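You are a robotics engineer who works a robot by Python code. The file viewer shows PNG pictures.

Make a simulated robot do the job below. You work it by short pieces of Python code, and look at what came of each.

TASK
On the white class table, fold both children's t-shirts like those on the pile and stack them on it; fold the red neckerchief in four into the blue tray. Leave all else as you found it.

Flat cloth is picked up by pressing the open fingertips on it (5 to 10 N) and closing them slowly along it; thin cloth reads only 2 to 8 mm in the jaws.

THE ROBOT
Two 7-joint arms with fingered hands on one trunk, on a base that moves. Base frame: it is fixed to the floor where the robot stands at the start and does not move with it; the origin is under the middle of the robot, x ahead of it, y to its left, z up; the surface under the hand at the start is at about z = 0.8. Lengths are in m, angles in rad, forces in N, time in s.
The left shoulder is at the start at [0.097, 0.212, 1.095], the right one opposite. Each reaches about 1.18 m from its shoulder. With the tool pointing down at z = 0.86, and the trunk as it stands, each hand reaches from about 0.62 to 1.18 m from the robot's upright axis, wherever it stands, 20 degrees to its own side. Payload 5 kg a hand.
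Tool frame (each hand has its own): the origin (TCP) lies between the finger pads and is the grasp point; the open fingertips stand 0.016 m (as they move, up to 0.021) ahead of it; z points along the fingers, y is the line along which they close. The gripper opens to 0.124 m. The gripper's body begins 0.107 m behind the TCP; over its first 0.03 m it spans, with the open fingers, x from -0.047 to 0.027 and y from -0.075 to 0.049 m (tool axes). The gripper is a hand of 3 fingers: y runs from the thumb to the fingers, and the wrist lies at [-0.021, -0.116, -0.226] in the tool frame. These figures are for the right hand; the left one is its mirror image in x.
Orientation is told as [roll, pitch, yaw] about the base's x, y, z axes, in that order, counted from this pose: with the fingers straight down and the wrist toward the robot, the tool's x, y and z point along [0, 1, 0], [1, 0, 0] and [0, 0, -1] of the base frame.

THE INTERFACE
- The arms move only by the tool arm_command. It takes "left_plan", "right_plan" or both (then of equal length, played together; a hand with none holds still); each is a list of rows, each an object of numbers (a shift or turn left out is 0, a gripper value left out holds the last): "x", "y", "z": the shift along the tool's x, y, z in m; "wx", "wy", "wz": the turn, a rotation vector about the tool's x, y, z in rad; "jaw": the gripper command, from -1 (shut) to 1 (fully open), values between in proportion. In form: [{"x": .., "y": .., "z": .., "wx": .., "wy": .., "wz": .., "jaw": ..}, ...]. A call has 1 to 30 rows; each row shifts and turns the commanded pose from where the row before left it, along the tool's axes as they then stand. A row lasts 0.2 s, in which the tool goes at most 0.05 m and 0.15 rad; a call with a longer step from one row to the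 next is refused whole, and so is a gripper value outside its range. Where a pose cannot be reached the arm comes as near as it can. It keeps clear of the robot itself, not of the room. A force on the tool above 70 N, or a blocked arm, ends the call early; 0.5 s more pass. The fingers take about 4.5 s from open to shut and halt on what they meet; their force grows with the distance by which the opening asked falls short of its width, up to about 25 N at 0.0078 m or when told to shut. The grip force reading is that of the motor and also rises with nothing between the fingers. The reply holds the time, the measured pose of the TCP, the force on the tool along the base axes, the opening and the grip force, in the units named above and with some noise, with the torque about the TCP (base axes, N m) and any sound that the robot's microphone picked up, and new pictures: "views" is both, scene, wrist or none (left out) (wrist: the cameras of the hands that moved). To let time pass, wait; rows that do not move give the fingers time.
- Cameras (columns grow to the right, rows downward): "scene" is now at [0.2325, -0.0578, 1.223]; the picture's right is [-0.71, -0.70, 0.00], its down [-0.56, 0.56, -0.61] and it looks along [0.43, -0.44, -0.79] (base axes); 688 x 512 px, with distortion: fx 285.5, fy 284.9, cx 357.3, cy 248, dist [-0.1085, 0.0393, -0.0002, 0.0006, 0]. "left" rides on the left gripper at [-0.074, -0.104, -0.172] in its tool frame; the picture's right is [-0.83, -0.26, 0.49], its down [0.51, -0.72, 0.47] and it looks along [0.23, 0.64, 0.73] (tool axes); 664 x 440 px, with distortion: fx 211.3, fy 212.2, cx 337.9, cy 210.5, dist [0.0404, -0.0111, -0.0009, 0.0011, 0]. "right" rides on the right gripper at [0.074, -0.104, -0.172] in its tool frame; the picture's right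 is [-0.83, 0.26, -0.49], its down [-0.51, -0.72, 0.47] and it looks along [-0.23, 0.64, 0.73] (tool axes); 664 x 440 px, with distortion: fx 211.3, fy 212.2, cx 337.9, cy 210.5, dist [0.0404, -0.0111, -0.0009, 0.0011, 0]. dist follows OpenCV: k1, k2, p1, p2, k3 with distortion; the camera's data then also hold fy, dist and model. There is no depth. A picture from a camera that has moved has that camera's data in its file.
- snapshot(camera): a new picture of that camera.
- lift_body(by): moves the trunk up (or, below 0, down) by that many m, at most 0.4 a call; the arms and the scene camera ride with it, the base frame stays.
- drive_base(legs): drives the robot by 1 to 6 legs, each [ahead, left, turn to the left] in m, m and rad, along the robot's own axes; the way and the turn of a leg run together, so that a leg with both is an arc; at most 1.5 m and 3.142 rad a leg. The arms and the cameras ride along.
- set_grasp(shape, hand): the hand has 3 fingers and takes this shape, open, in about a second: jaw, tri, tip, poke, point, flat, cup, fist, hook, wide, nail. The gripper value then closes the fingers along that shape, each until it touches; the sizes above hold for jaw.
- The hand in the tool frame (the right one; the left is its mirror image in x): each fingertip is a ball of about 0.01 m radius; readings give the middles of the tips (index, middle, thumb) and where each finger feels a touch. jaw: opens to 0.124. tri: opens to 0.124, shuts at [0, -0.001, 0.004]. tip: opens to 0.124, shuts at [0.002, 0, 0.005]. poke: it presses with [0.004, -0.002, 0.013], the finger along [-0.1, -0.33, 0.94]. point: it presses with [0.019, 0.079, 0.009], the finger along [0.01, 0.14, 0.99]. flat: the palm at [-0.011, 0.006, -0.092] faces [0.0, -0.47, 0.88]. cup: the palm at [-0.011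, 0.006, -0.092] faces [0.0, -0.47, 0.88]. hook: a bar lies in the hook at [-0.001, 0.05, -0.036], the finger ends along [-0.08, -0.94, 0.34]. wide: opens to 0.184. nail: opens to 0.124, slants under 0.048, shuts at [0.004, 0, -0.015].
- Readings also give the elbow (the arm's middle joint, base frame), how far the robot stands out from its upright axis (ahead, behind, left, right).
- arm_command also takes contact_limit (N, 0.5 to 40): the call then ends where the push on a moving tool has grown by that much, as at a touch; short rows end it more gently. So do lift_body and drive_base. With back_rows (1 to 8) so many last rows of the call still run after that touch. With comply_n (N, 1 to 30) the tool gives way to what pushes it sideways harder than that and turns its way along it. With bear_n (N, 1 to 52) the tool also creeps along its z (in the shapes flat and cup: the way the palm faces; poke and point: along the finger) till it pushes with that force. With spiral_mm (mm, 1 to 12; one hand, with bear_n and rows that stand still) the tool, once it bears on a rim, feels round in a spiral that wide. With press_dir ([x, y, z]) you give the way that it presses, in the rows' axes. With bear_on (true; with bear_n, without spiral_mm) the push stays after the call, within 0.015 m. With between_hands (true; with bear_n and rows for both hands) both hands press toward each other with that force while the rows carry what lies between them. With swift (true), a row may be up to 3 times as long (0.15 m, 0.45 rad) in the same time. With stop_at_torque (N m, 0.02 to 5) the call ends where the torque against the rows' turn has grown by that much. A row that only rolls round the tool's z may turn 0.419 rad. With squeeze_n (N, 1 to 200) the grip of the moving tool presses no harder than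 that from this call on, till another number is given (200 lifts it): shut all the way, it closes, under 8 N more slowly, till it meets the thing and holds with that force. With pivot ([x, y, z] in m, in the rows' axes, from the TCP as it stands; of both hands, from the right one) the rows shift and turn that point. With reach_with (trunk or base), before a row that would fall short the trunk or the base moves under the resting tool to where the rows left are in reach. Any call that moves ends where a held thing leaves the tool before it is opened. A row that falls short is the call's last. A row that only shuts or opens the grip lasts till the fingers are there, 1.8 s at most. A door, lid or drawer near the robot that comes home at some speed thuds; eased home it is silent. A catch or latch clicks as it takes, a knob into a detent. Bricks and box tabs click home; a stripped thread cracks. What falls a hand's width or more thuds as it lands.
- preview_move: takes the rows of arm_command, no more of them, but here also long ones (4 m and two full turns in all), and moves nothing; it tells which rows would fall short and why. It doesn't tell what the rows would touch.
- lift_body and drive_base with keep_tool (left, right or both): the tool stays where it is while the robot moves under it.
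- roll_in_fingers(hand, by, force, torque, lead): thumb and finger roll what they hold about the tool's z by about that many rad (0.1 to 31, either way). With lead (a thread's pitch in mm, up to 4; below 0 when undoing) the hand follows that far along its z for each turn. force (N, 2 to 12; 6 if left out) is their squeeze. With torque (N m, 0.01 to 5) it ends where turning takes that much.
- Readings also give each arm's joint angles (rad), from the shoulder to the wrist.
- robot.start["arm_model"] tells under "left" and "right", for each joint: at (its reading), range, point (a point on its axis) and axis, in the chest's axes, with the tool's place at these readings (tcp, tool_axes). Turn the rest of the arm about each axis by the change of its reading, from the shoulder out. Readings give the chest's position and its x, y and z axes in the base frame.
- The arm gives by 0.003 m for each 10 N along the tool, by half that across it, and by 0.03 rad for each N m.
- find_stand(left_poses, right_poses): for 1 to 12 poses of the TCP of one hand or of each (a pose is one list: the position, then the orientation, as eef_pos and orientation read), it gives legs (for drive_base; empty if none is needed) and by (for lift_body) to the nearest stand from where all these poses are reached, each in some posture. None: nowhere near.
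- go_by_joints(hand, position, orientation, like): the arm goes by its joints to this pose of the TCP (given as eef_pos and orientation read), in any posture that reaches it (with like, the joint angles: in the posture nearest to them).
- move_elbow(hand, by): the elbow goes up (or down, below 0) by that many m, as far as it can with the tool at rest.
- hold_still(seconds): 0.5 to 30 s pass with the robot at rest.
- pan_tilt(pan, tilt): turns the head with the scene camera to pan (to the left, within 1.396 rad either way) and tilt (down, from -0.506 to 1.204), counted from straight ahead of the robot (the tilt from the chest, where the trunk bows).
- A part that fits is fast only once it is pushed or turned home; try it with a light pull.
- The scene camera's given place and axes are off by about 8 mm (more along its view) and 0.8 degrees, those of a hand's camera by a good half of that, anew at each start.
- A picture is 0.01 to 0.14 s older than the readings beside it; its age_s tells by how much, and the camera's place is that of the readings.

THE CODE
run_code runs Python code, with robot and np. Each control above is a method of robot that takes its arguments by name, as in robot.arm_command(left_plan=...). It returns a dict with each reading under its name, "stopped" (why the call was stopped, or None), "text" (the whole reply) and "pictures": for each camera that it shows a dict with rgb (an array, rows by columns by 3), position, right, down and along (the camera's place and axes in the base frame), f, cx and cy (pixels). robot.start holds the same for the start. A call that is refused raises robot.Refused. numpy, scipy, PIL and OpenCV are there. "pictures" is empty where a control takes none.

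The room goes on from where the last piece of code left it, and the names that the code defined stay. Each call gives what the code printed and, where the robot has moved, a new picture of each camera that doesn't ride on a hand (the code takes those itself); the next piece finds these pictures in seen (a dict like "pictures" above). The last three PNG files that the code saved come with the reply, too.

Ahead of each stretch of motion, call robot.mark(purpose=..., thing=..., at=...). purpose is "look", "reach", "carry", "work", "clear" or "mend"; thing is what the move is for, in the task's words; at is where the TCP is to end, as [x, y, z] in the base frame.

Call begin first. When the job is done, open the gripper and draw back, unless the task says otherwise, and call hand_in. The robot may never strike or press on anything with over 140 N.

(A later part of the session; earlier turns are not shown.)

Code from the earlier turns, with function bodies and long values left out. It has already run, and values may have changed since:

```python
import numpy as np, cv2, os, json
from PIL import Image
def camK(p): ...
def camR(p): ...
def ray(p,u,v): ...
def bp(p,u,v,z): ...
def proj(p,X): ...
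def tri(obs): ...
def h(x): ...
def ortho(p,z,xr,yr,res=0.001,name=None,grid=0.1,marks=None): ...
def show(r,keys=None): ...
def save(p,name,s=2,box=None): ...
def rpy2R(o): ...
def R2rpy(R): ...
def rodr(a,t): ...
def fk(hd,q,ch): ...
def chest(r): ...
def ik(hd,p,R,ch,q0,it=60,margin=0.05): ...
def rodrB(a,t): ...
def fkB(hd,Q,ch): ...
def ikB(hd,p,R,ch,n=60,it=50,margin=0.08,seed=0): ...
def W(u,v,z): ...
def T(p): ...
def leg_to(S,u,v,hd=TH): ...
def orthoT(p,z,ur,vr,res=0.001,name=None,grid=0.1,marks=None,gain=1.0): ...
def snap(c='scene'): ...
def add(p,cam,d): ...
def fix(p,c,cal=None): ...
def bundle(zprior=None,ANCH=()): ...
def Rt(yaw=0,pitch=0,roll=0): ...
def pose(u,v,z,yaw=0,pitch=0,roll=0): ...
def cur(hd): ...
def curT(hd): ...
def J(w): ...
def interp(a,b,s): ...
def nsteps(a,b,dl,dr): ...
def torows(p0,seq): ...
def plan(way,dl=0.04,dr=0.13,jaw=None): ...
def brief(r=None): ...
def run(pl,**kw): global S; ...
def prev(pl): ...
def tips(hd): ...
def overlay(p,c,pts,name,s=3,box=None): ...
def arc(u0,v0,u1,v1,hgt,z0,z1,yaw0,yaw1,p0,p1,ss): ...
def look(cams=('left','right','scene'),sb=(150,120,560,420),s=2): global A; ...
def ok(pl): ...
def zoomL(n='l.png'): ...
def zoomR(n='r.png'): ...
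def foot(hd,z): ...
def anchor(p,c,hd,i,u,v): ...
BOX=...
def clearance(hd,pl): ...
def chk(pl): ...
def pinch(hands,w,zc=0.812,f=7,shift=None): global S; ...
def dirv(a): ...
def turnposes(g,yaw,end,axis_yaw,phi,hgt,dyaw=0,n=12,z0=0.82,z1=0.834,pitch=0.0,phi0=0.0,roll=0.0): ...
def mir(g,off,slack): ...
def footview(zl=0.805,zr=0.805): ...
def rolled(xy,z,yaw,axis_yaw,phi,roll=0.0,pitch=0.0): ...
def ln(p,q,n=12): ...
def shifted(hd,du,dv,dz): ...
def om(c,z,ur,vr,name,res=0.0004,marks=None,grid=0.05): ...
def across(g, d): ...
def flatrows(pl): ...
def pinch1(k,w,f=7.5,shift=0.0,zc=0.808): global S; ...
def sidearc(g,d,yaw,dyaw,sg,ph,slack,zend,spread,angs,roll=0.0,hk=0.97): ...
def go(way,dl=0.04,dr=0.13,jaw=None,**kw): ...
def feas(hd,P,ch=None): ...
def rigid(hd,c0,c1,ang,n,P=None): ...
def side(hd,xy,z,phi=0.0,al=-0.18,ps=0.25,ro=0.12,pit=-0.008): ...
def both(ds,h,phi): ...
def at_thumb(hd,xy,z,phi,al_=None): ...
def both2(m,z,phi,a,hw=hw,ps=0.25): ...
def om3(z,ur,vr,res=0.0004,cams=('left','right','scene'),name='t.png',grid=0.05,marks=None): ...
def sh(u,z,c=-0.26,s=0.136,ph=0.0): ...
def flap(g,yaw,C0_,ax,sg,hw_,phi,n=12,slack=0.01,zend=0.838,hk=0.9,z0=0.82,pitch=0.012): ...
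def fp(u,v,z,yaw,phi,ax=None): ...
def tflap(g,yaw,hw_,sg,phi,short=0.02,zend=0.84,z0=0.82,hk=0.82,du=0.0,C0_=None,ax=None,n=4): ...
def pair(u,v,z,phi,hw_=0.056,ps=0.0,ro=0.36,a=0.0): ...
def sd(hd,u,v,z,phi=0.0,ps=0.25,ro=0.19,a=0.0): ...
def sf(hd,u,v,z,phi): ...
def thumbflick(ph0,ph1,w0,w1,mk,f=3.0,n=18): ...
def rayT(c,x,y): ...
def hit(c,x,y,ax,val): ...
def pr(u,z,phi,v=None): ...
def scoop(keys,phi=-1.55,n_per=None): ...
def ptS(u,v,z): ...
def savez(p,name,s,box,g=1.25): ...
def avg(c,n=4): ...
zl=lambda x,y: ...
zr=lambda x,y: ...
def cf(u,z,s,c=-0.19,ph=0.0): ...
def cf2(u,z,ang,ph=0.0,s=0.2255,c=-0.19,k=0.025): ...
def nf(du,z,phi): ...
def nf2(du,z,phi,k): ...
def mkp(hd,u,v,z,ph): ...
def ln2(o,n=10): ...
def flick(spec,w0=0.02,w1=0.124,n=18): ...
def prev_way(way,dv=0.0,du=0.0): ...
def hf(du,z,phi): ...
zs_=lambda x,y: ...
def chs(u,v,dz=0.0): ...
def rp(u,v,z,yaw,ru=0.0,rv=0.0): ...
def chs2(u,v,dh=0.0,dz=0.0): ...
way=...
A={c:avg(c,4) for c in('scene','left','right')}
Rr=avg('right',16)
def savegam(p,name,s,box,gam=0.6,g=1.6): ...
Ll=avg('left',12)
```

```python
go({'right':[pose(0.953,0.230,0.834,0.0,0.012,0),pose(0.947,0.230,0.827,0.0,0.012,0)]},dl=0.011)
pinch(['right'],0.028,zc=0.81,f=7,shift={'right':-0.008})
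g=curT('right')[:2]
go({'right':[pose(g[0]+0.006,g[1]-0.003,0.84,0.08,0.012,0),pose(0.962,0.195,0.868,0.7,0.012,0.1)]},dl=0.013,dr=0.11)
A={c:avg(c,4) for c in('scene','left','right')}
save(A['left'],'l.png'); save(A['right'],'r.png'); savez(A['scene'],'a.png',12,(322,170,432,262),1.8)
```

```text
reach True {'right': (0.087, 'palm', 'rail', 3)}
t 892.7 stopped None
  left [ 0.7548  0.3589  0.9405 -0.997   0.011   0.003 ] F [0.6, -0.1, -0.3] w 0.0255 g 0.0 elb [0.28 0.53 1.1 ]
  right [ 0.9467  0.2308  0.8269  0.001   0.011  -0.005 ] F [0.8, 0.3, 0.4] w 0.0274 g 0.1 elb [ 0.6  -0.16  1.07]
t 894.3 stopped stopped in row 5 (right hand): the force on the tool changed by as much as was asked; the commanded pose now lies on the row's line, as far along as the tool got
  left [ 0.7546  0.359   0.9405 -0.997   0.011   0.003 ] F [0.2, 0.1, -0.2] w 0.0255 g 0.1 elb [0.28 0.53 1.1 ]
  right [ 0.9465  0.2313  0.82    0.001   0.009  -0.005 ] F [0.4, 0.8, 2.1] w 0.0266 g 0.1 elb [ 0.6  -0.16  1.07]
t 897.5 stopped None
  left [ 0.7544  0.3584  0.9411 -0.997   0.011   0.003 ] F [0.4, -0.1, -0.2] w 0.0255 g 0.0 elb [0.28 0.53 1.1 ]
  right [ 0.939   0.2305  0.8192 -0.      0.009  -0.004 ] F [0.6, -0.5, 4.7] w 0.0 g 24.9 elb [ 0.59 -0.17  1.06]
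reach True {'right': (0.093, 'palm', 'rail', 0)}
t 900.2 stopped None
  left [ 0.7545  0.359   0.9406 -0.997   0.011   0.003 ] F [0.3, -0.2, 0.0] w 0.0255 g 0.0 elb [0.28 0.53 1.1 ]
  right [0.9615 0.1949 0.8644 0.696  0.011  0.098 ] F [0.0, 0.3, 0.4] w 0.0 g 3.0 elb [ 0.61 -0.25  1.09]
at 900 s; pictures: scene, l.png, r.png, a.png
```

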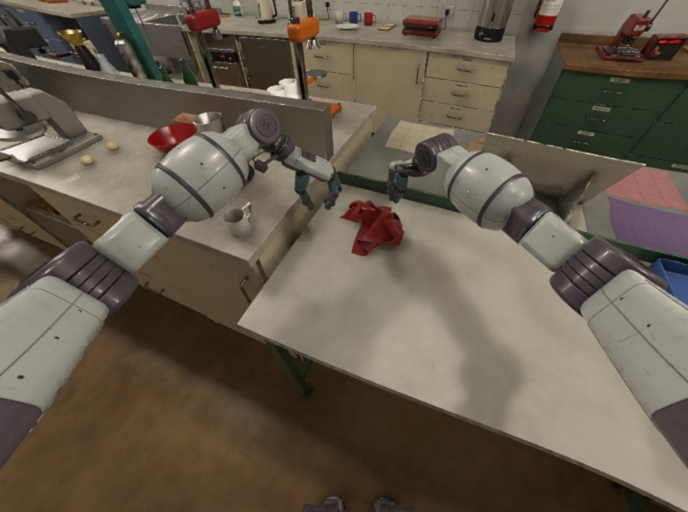

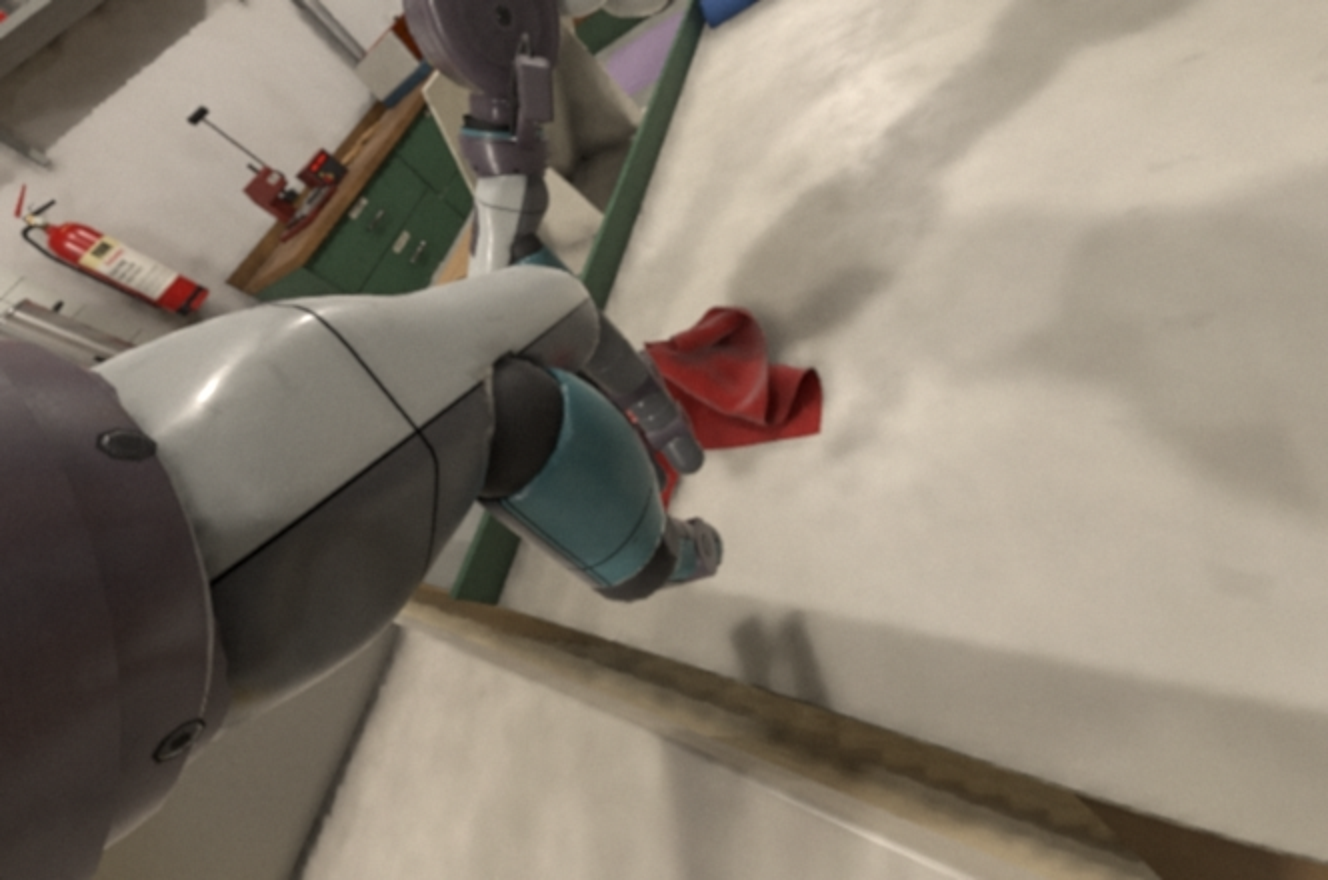

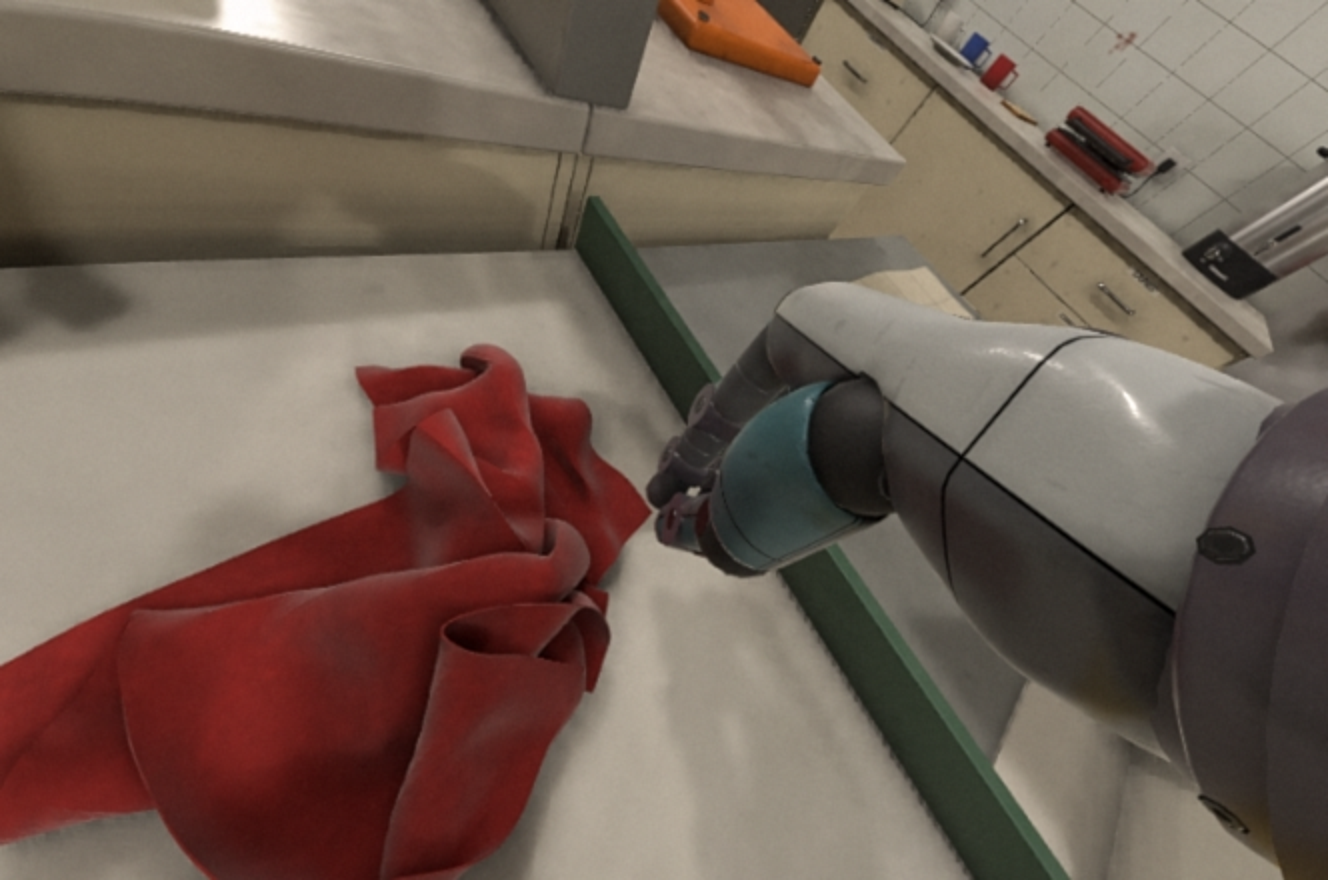

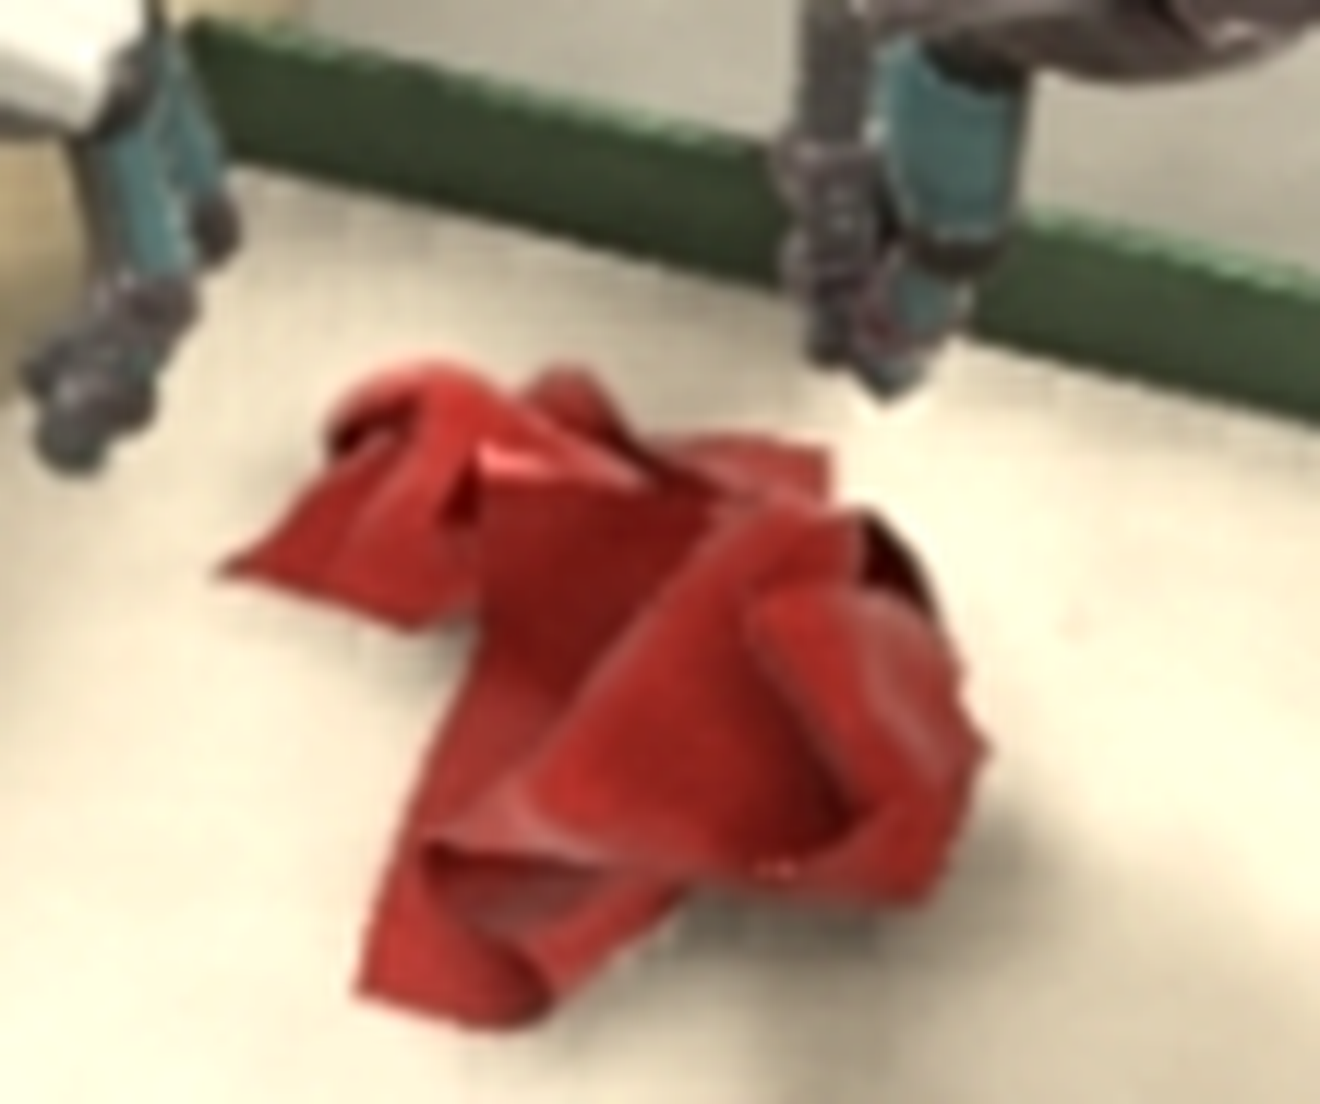

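```python
Lc,Rc,Sc=[fix(A[c],c) for c in ('left','right','scene')]
print('mug base',hit(Sc,243,233,2,0.93),'rim',[hit(Sc,233,215,2,z) for z in (1.0,1.02,1.04)],'handle',[hit(Sc,250,204,2,z) for z in (1.0,1.02)])
zs_=lambda x,y:(Sc,322+x/12,170+y/12)
for nm,o in (('C',[(Rc,325.5,256),zs_(830,450)]),('B',[(Rc,178,183.5),zs_(215,573)]),('tube',[(Rc,243,173),zs_(430,358)])):
    X,e=tri(o); print(nm,T(X).round(3),e)
om3(0.804,(0.80,1.04),(0.12,0.38),0.0004,grid=0.02,cams=('right','scene'))
savegam(A['scene'],'a.png',8,(190,170,290,270),0.9,1.2)
```

```text
mug base [0.588 0.503 0.93 ] rim [array([0.582, 0.503, 1.   ]), array([0.567, 0.483, 1.02 ]), array([0.552, 0.462, 1.04 ])] handle [array([0.631, 0.488, 1.   ]), array([0.614, 0.468, 1.02 ])]
C [0.983 0.211 0.792] [0.002, 0.002]
B [0.862 0.356 0.797] [0.0005, 0.0005]
tube [0.913 0.313 0.851] [0.0023, 0.0023]
at 900 s; pictures: t.png, a.png
```

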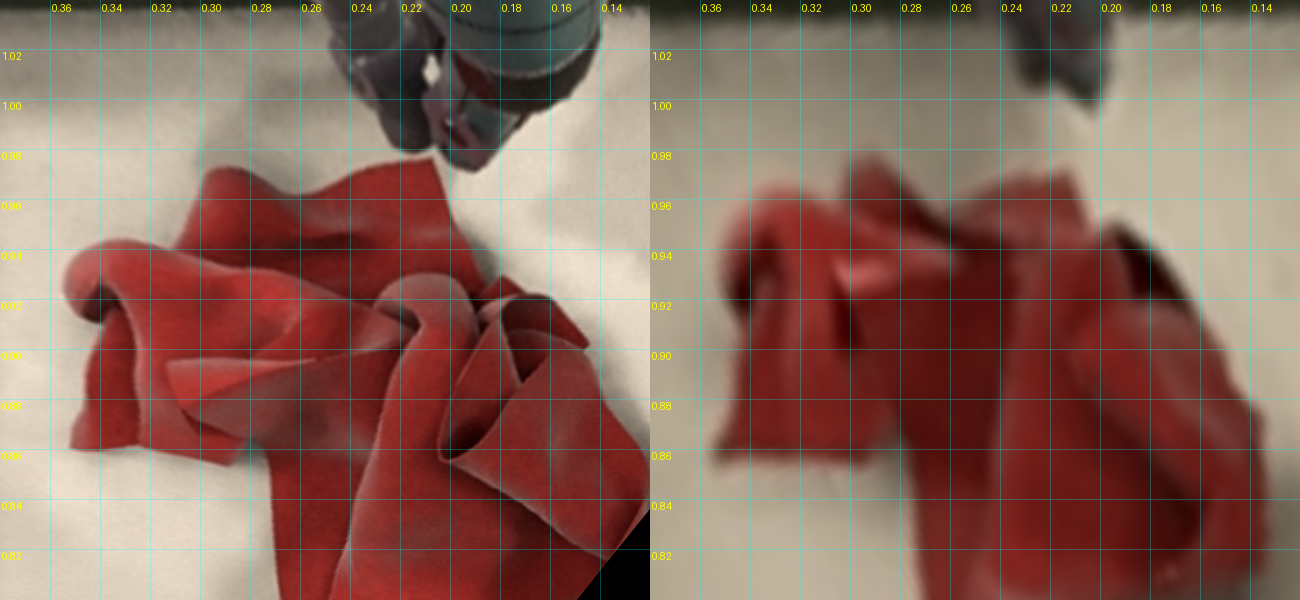

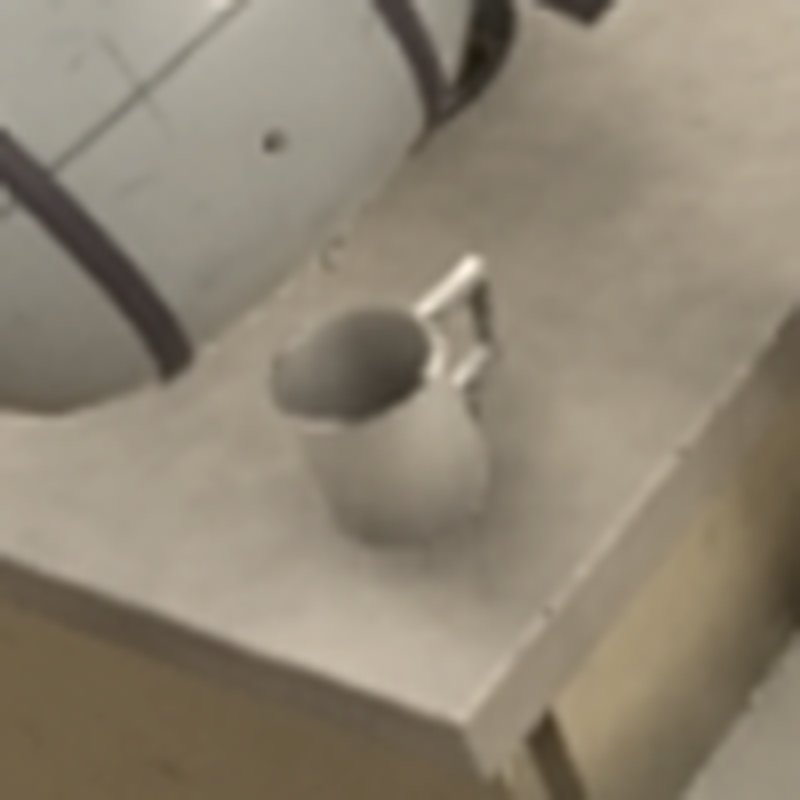

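```python
print([hit(Sc,190+x/8,170+y/8,2,0.93) for x,y in ((465,720),(795,310),(5,555))],[hit(Sc,190+x/8,170+y/8,2,0.9) for x,y in ((465,720),(795,310))])
print(tri([(Rc,293,53),(Sc,336,163)]), T(tri([(Rc,293,53),(Sc,336,163)])[0]))
print('edge from right cam',[hit(Rc,x/2,y/2,2,0.93) for x,y in ((5,42),(585,105),(905,160))])
print('table edge',[hit(Rc,x/2,y/2,2,0.802) for x,y in ((5,268),(578,250))])
```

```text
[array([0.519, 0.435, 0.93 ]), array([0.716, 0.438, 0.93 ]), array([0.515, 0.622, 0.93 ])] [array([0.535, 0.457, 0.9  ]), array([0.743, 0.461, 0.9  ])]
(array([ 1.1032, -0.0261,  0.9077]), [0.006, 0.006]) [1.014087   0.43515399 0.9077    ]
edge from right cam [array([0.805, 0.382, 0.93 ]), array([0.994, 0.4  , 0.93 ]), array([1.372, 0.399, 0.93 ])]
table edge [array([0.75 , 0.438, 0.802]), array([1.04 , 0.436, 0.802])]
at 900 s; pictures: none, as the robot has not moved
```

```python
BOX[5]=((0.50,2),(0.435,2),0.93,'counter'); BOX[6]=((0.54,0.68),(0.48,0.59),1.015,'mug')
def tip_pose(hd,i,xy,z,yaw,pitch,roll,w):
    """pose that puts fingertip i (0 index, 1 middle, 2 thumb) over xy; z is the TCP height"""
    sg=1 if hd=='right' else -1
    t=[np.array([sg*0.009,w/2+0.01,0.005]),np.array([-sg*0.016,w/2+0.01,0.005]),np.array([0,-w/2-0.01,0.004])][i]
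    R=Rt(yaw,pitch,roll); p=W(xy[0],xy[1],z)-R@t; p[2]=z; return (p,R)
pB=lambda xy,z: tip_pose('left',0,xy,z,-0.6,0.12,0.12,0.02)
robot.mark(purpose='mend',thing='red neckerchief',at=[float(x) for x in pB((0.873,0.337),0.82)[0]])
way={'left':[pB((0.84,0.335),0.90),pB((0.871,0.339),0.858)],'right':[pose(0.96,0.215,0.862,1.0,0.012,0.05),pose(0.959,0.226,0.845,1.15,0.012,0)]}
go(way,dl=[0.03,0.018],jaw={'left':J(0.02)})
A={c:avg(c,4) for c in('scene','left','right')}
save(A['left'],'l.png'); save(A['right'],'r.png'); om3(0.806,(0.80,1.04),(0.14,0.40),0.0004,marks=[t[:2] for t in tips('right')]+[t[:2] for t in tips('left')],grid=0.02)
```

```text
reach True {'left': (0.012, 'fore', 'mug', 6), 'right': (0.085, 'palm', 'rail', 6)}
Traceback (most recent call last):
  File "code247", line 10, in <module>
    go(way,dl=[0.03,0.018],jaw={'left':J(0.02)})
    ~~^^^^^^^^^^^^^^^^^^^^^^^^^^^^^^^^^^^^^^^^^^
  File "code72", line 4, in go
    if not chk(pl): raise RuntimeError('check failed, nothing moved')
                    ^^^^^^^^^^^^^^^^^^^^^^^^^^^^^^^^^^^^^^^^^^^^^^^^^
RuntimeError: check failed, nothing moved
at 900 s; pictures: scene
```

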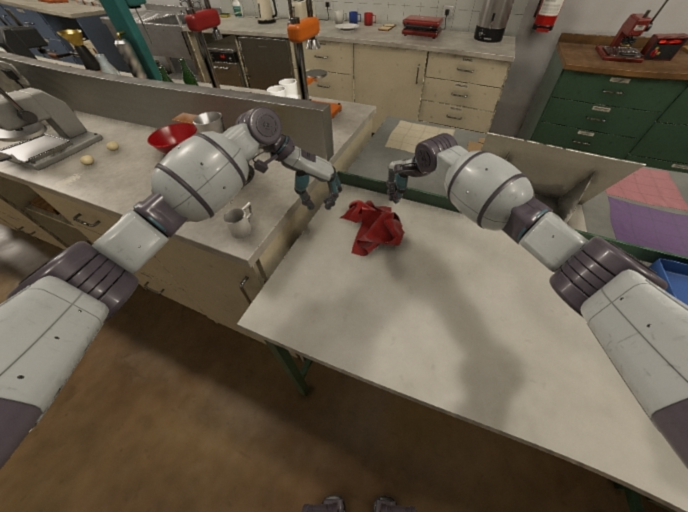

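```python
robot.mark(purpose='mend',thing='red neckerchief',at=[float(x) for x in pB((0.873,0.337),0.82)[0]])
S=robot.move_elbow(hand='left',by=0.12); brief()
pB=lambda xy,z: tip_pose('left',0,xy,z,-0.55,0.15,0.2,0.02)
full=plan({'left':[pB((0.84,0.335),0.90),pB((0.871,0.339),0.858),pB((0.873,0.337),0.82),pB((0.76,0.31),0.82)]},dl=0.03)
print(clearance('left',full)); assert clearance('left',full)[0]>0.02
way={'left':[pB((0.84,0.335),0.90),pB((0.871,0.339),0.858)],'right':[pose(0.96,0.215,0.862,1.0,0.012,0.05),pose(0.959,0.226,0.845,1.15,0.012,0)]}
go(way,dl=[0.03,0.018],jaw={'left':J(0.02)})
A={c:avg(c,4) for c in('scene','left','right')}
save(A['left'],'l.png'); save(A['right'],'r.png'); om3(0.806,(0.80,1.04),(0.14,0.40),0.0004,marks=[t[:2] for t in tips('right')]+[t[:2] for t in tips('left')],grid=0.02)
```

```text
t 901.9 stopped None
  left [ 0.7547  0.3593  0.9409 -0.995   0.012   0.003 ] F [0.3, 0.1, -0.4] w 0.0255 g 0.0 elb [0.28 0.57 1.21]
  right [0.9618 0.1949 0.8646 0.696  0.011  0.098 ] F [0.5, 0.4, 0.3] w 0.0 g 2.9 elb [ 0.61 -0.25  1.09]
(0.025, 'fore', 'mug', 10)
reach True {'left': (0.052, 'fore', 'mug', 6), 'right': (0.085, 'palm', 'rail', 6)}
t 903.9 stopped None
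  left [ 0.8588  0.3548  0.8581 -0.55    0.147   0.194 ] F [0.5, -0.2, -0.4] w 0.0171 g 0.1 elb [0.37 0.5  1.21]
  right [0.9582 0.2261 0.8453 1.149  0.011  0.003 ] F [0.1, 0.6, 0.6] w 0.0 g 2.9 elb [ 0.62 -0.2   1.1 ]
at 904 s; pictures: scene, l.png, r.png, t.png
```

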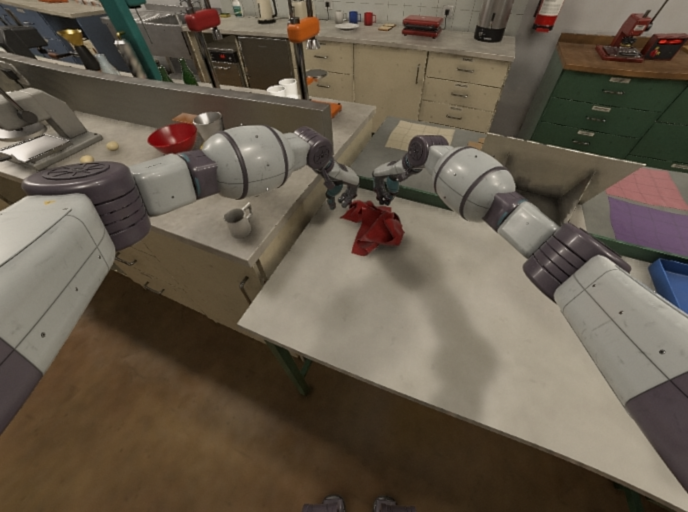

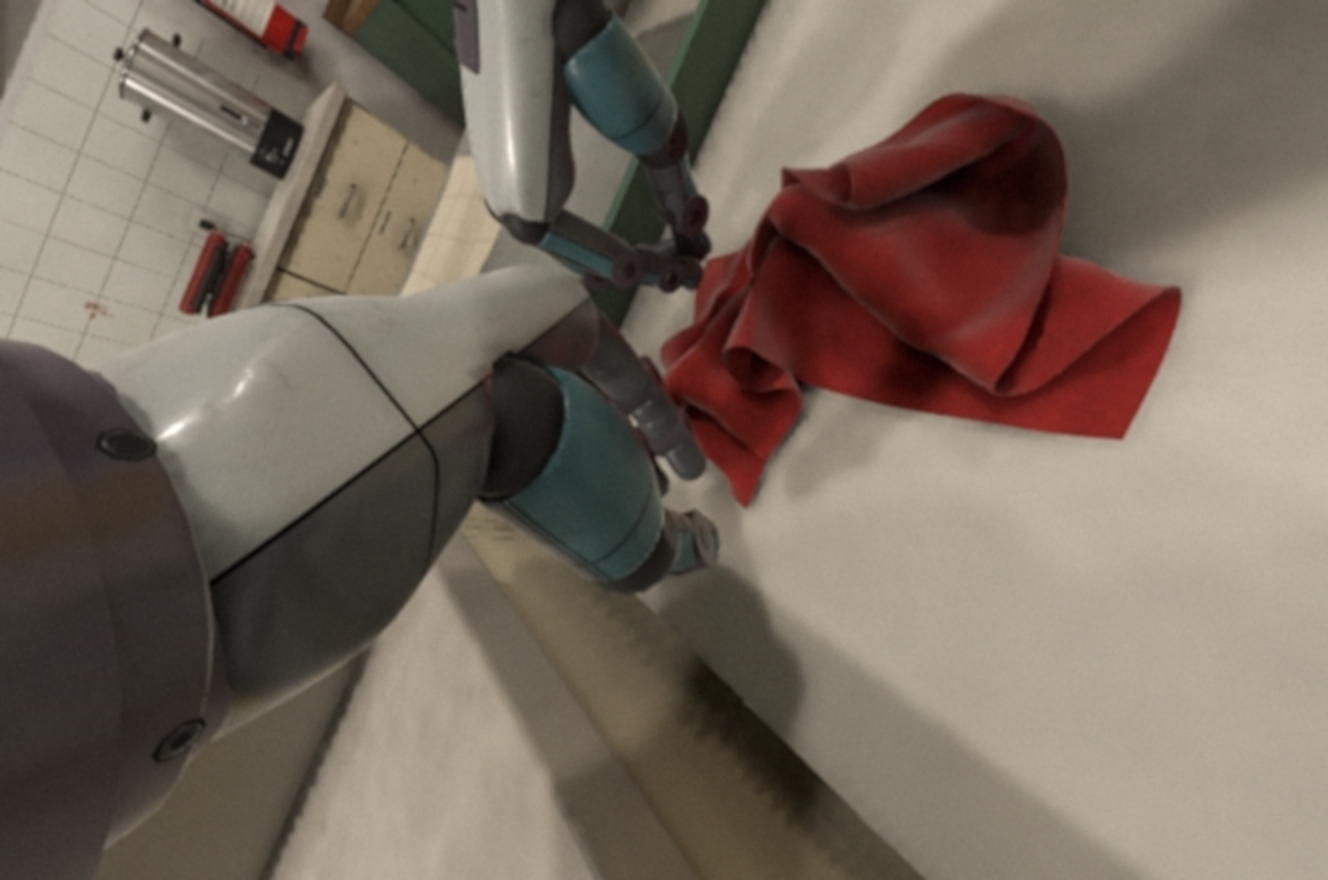

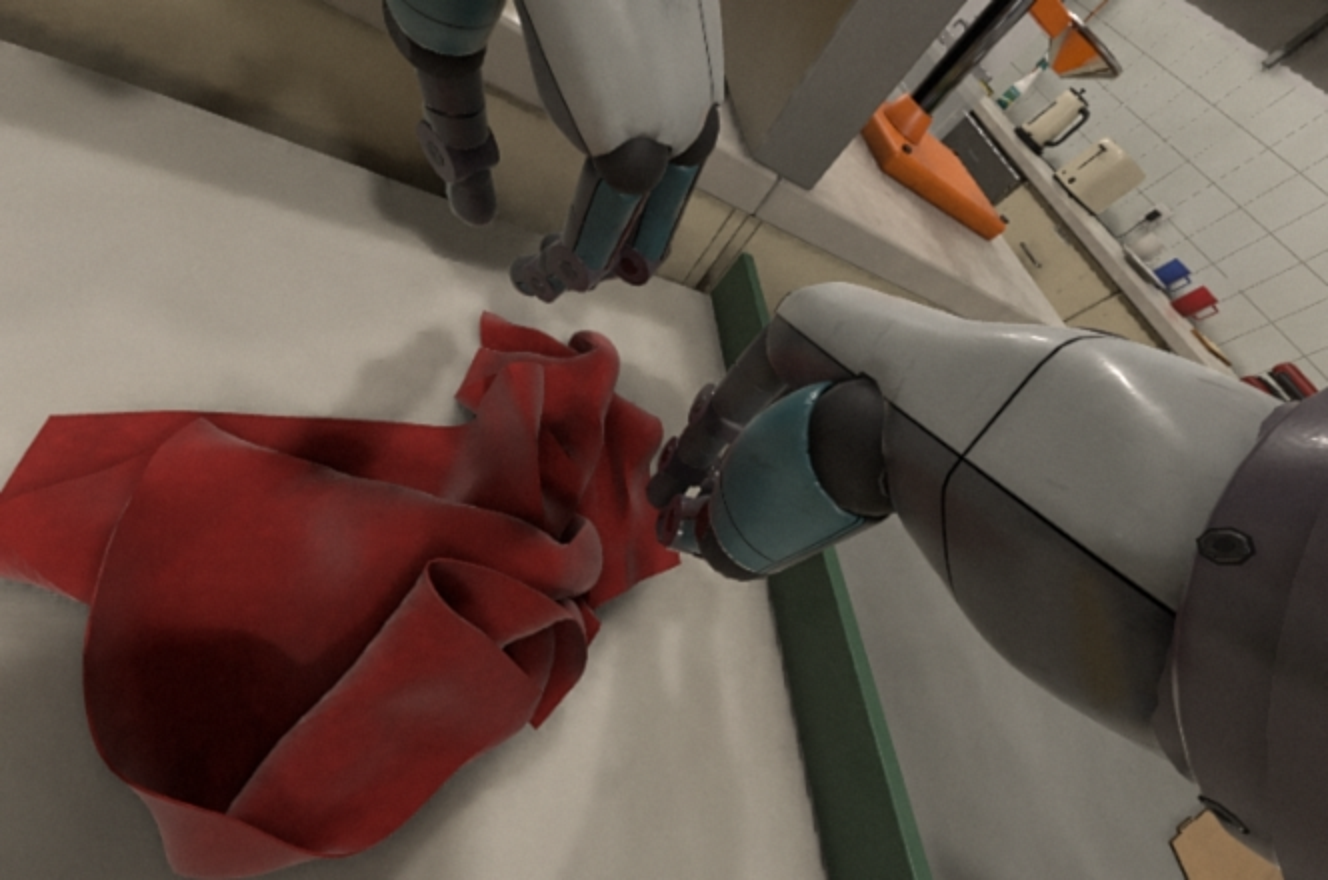

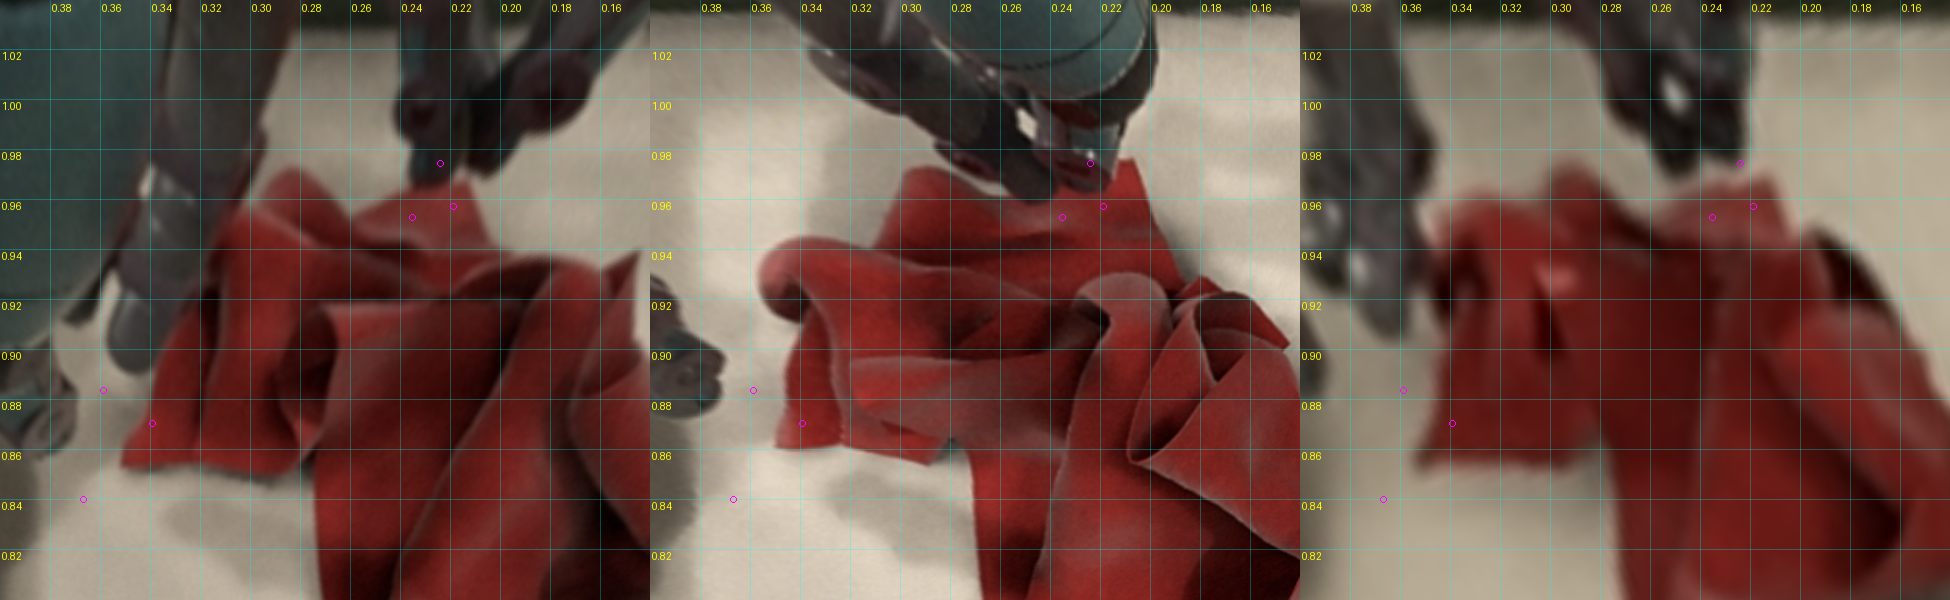

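```python
go({'left':[pB((0.868,0.334),0.828)],'right':[pose(0.954,0.225,0.828,1.15,0.012,0)]},dl=0.012)
run(plan({'left':[shifted('left',0,0,-0.016)],'right':[shifted('right',0,0,-0.016)]},dl=0.004),contact_limit=2.5)
robot.mark(purpose='work',thing='red neckerchief',at=[float(x) for x in W(0.965,0.085,0.82)])
pl=plan({'left':[shifted('left',-0.088,-0.006,0)],'right':[shifted('right',0.011,-0.14,0)]},dl=0.012)
assert chk(pl)
S=robot.arm_command(**{k:[{}]*4+v for k,v in pl.items()},bear_n=4.5); brief()
A={c:avg(c,4) for c in('scene','left','right')}
save(A['left'],'l.png'); save(A['right'],'r.png'); om3(0.806,(0.62,1.04),(0.0,0.40),0.00062,marks=[t[:2] for t in tips('right')]+[t[:2] for t in tips('left')])
```

```text
reach True {'left': (0.033, 'fore', 'mug', 2), 'right': (0.075, 'palm', 'rail', 2)}
t 905.1 stopped None
  left [ 0.8568  0.3512  0.8278 -0.549   0.15    0.204 ] F [0.6, -0.4, -0.5] w 0.0171 g 0.0 elb [0.37 0.5  1.19]
  right [0.9545 0.2254 0.8281 1.149  0.011  0.003 ] F [0.6, 0.9, 0.6] w 0.0 g 24.9 elb [ 0.61 -0.2   1.1 ]
t 906.5 stopped stopped in row 4 (right hand): the force on the tool changed by as much as was asked; the commanded pose now lies on the row's line, as far along as the tool got
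  left [ 0.8568  0.3513  0.8199 -0.549   0.15    0.206 ] F [0.3, 0.0, -0.2] w 0.0171 g 0.1 elb [0.37 0.49 1.18]
  right [0.9545 0.2251 0.8197 1.149  0.012  0.003 ] F [0.6, 0.5, 0.7] w 0.0 g 24.7 elb [ 0.61 -0.19  1.09]
reach True {'left': (0.02, 'fore', 'mug', 10), 'right': (0.061, 'palm', 'rail', 11)}
t 910.2 stopped None
  left [ 0.7698  0.3453  0.819  -0.548   0.143   0.206 ] F [1.6, -1.3, 4.0] w 0.0194 g 0.0 elb [0.3  0.55 1.18]
  right [0.9648 0.0848 0.8199 1.149  0.009  0.002 ] F [1.3, 0.7, 3.8] w 0.0 g 24.4 elb [ 0.6  -0.31  1.08]
at 912 s; pictures: scene, l.png, r.png, t.png
```

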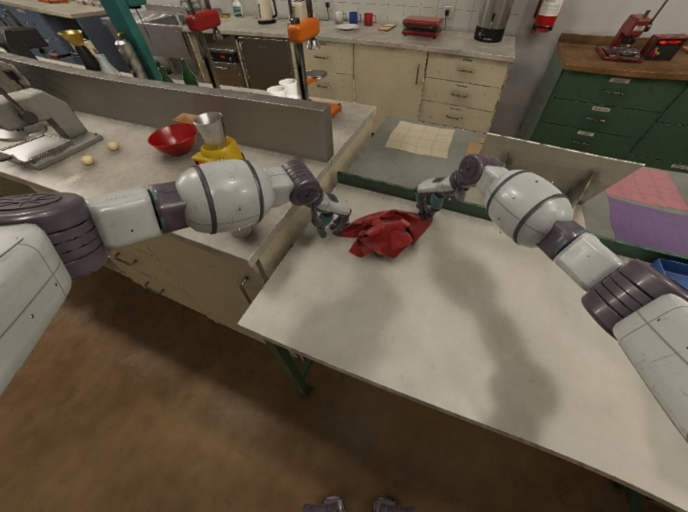

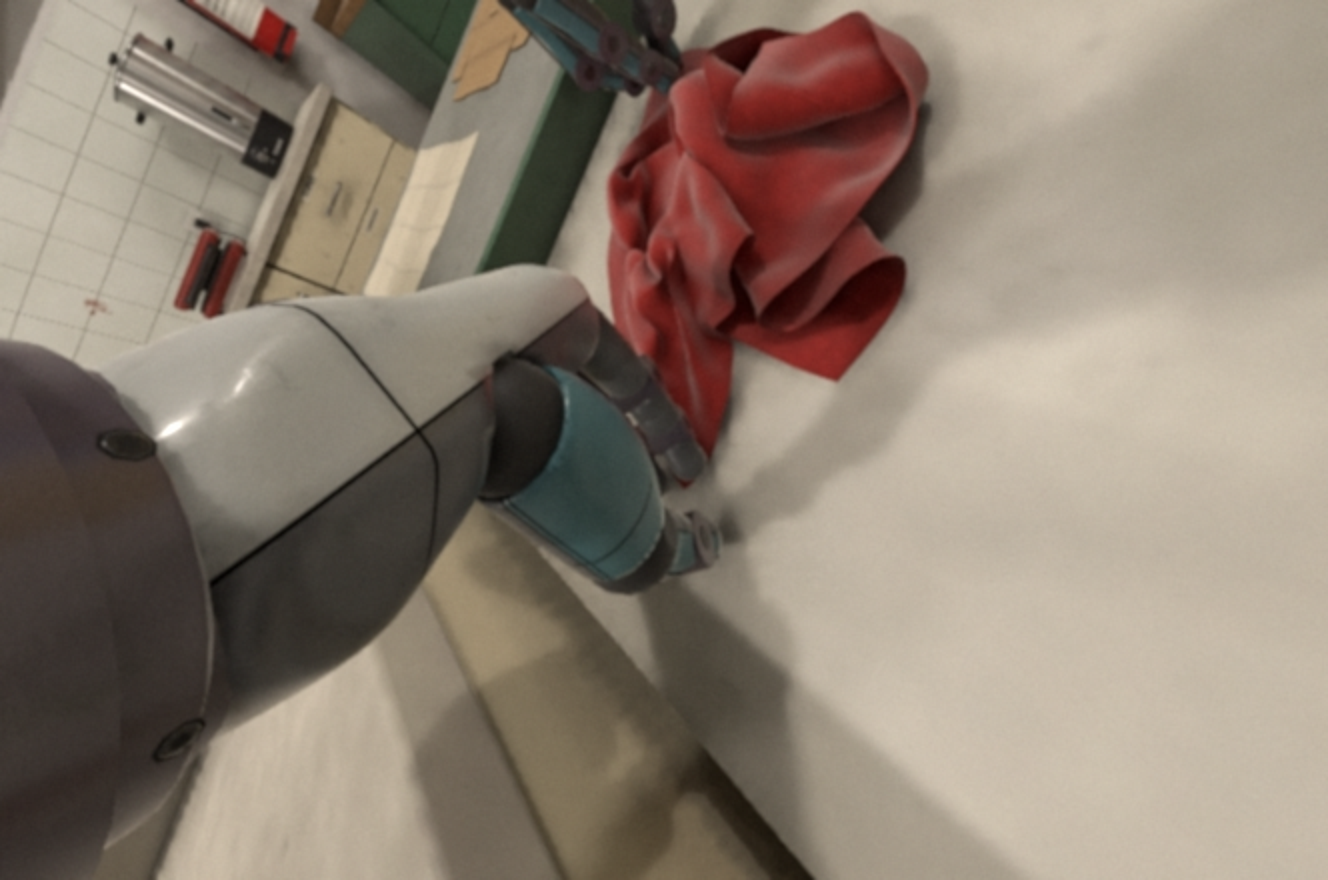

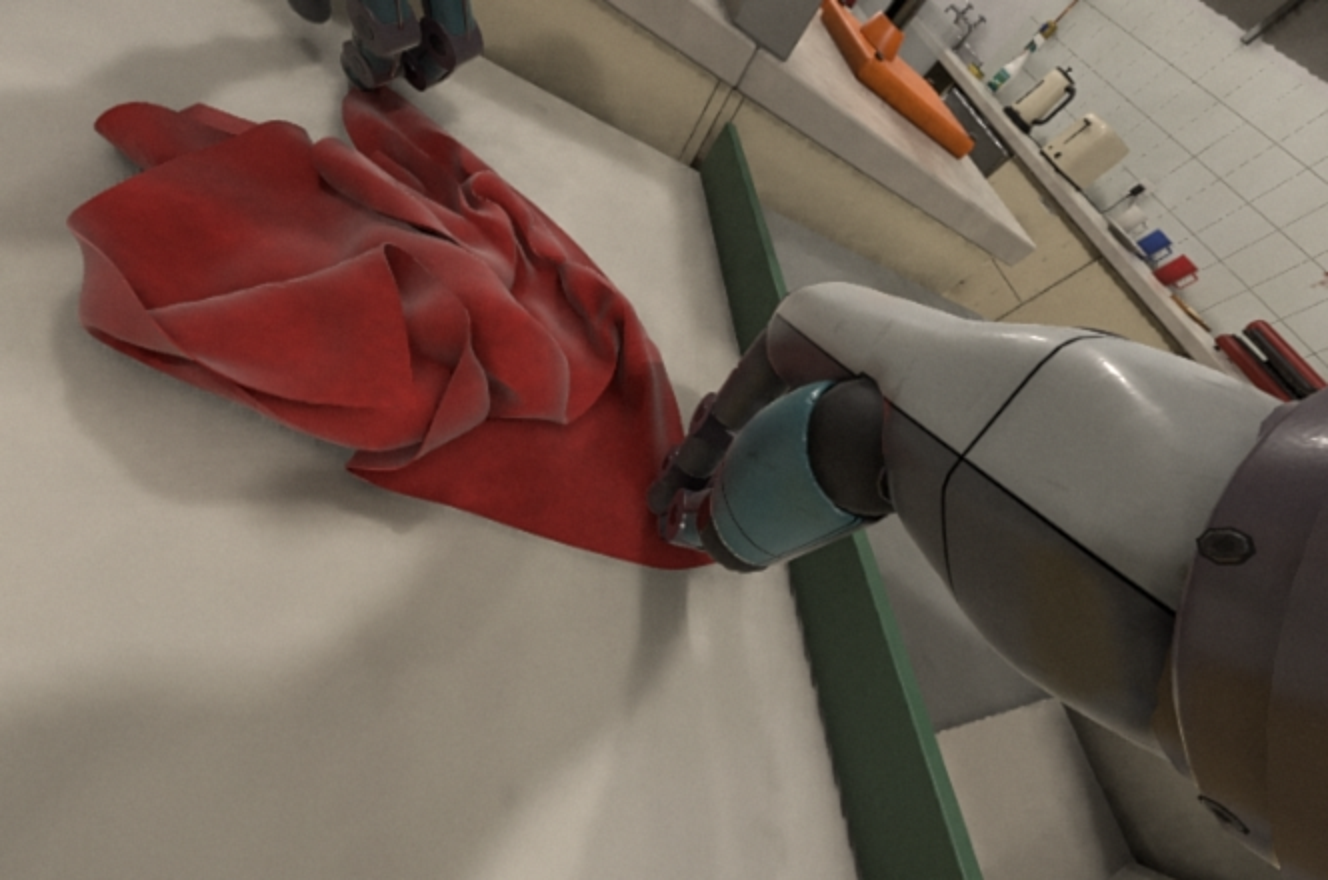

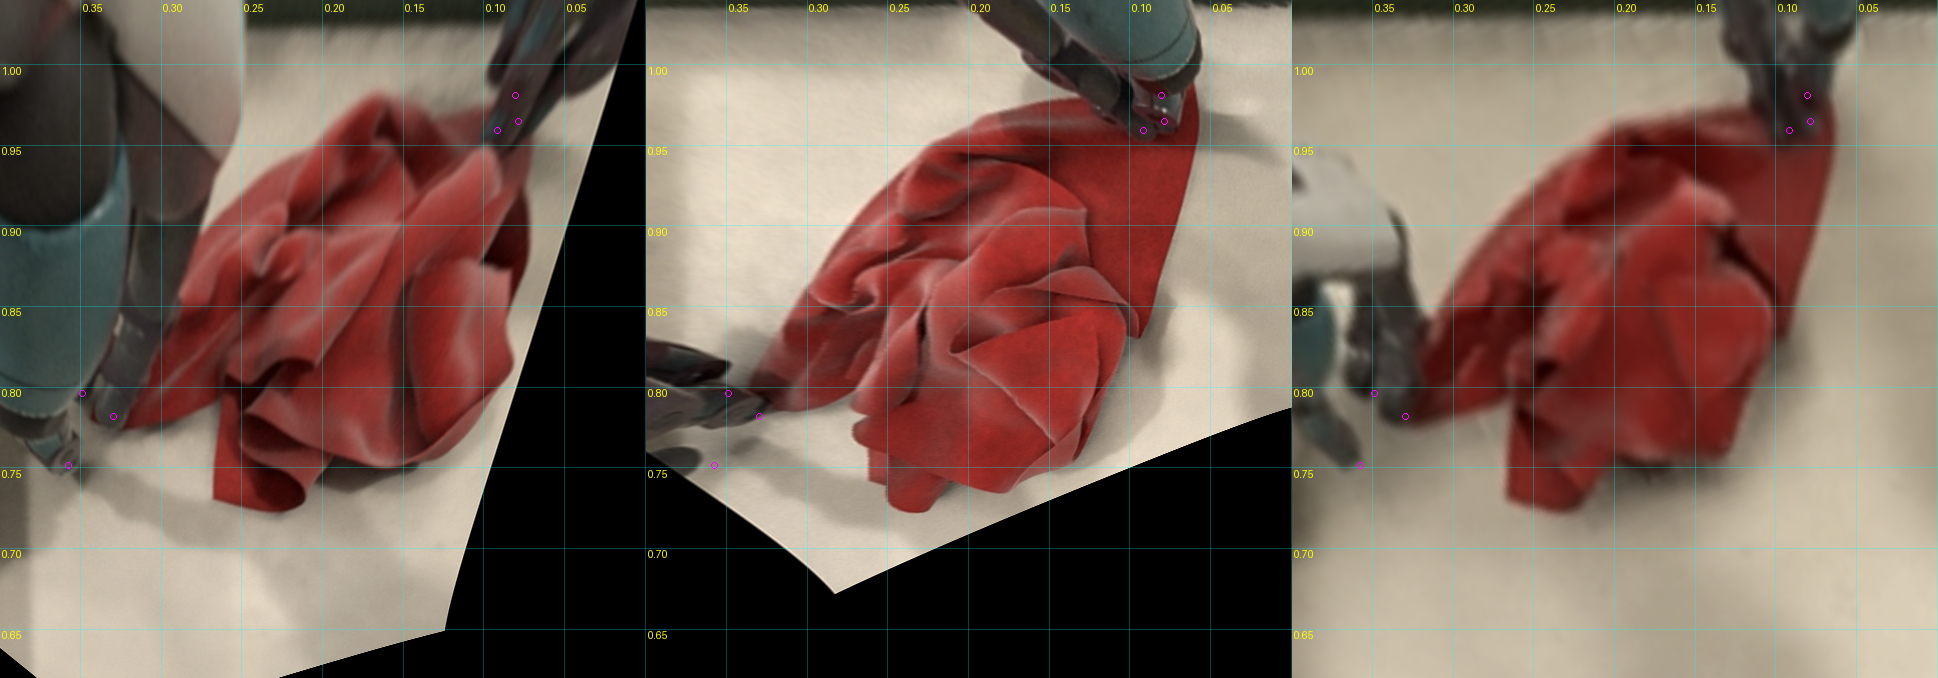

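```python
ch0=chest(S); b0=T(np.r_[S['robot x, y, heading'][:2],0])
for yl_ in (0.3,0.6,0.8):
    print(yl_,[feas('left',rp(u,v,z,yl_)) for u,v,z in ((0.805,0.303,0.82),(0.58,0.1,1.2),(0.58,-0.12,1.0),(0.58,0.08,0.83))])
for yr_ in (0.8,1.1,1.4):
    print(yr_,[feas('right',rp(u,v,z,yr_)) for u,v,z in ((0.91,0.1,1.2),(0.91,-0.12,1.0),(0.91,0.08,0.83))])
robot.mark(purpose='reach',thing='red neckerchief',at=[float(x) for x in W(0.805,0.303,0.82)])
way={'left':[shifted('left',0,0,0.035),pose(0.79,0.322,0.885,0.0,0.06,0.1),pose(0.80,0.308,0.868,0.55,0.012,0)],
     'right':[shifted('right',0,0,0.035),pose(0.95,0.08,0.885,0.45,0.012,0),pose(0.935,0.088,0.862,-0.2,0.012,0)]}
pl=plan(way,dl=[0.018,0.03,0.03],dr=0.14,jaw={'left':[None,J(0.034),J(0.034)],'right':[None,J(0.045),J(0.045)]}); print(chk(pl))
```

```text
0.3 [(0.55, array([0.37, 0.51, 1.26])), (0.24, array([0.36, 0.52, 1.42])), (0.32, array([0.5 , 0.28, 1.37])), (0.35, array([0.43, 0.44, 1.29]))]
0.6 [(0.72, array([0.33, 0.49, 1.11])), (0.14, array([0.39, 0.49, 1.41])), (0.16, array([0.5 , 0.27, 1.3 ])), (0.43, array([0.44, 0.42, 1.27]))]
0.8 [(0.56, array([0.33, 0.47, 1.08])), (0.29, array([0.37, 0.45, 1.52])), (0.21, array([0.51, 0.23, 1.38])), (0.38, array([0.45, 0.41, 1.25]))]
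0.8 [(0.87, array([ 0.64, -0.38,  1.39])), (0.82, array([ 0.55, -0.54,  1.28])), (1.06, array([ 0.58, -0.37,  1.09]))]
1.1 [(0.87, array([ 0.64, -0.38,  1.39])), (0.8, array([ 0.56, -0.53,  1.31])), (1.1, array([ 0.59, -0.36,  1.1 ]))]
1.4 [(0.31, array([ 0.64, -0.26,  1.17])), (0.93, array([ 0.56, -0.51,  1.23])), (0.89, array([ 0.58, -0.32,  1.06]))]
reach True {'left': (0.029, 'fore', 'mug', 0), 'right': (0.076, 'palm', 'rail', 0)}
True
at 913 s; pictures: scene
```

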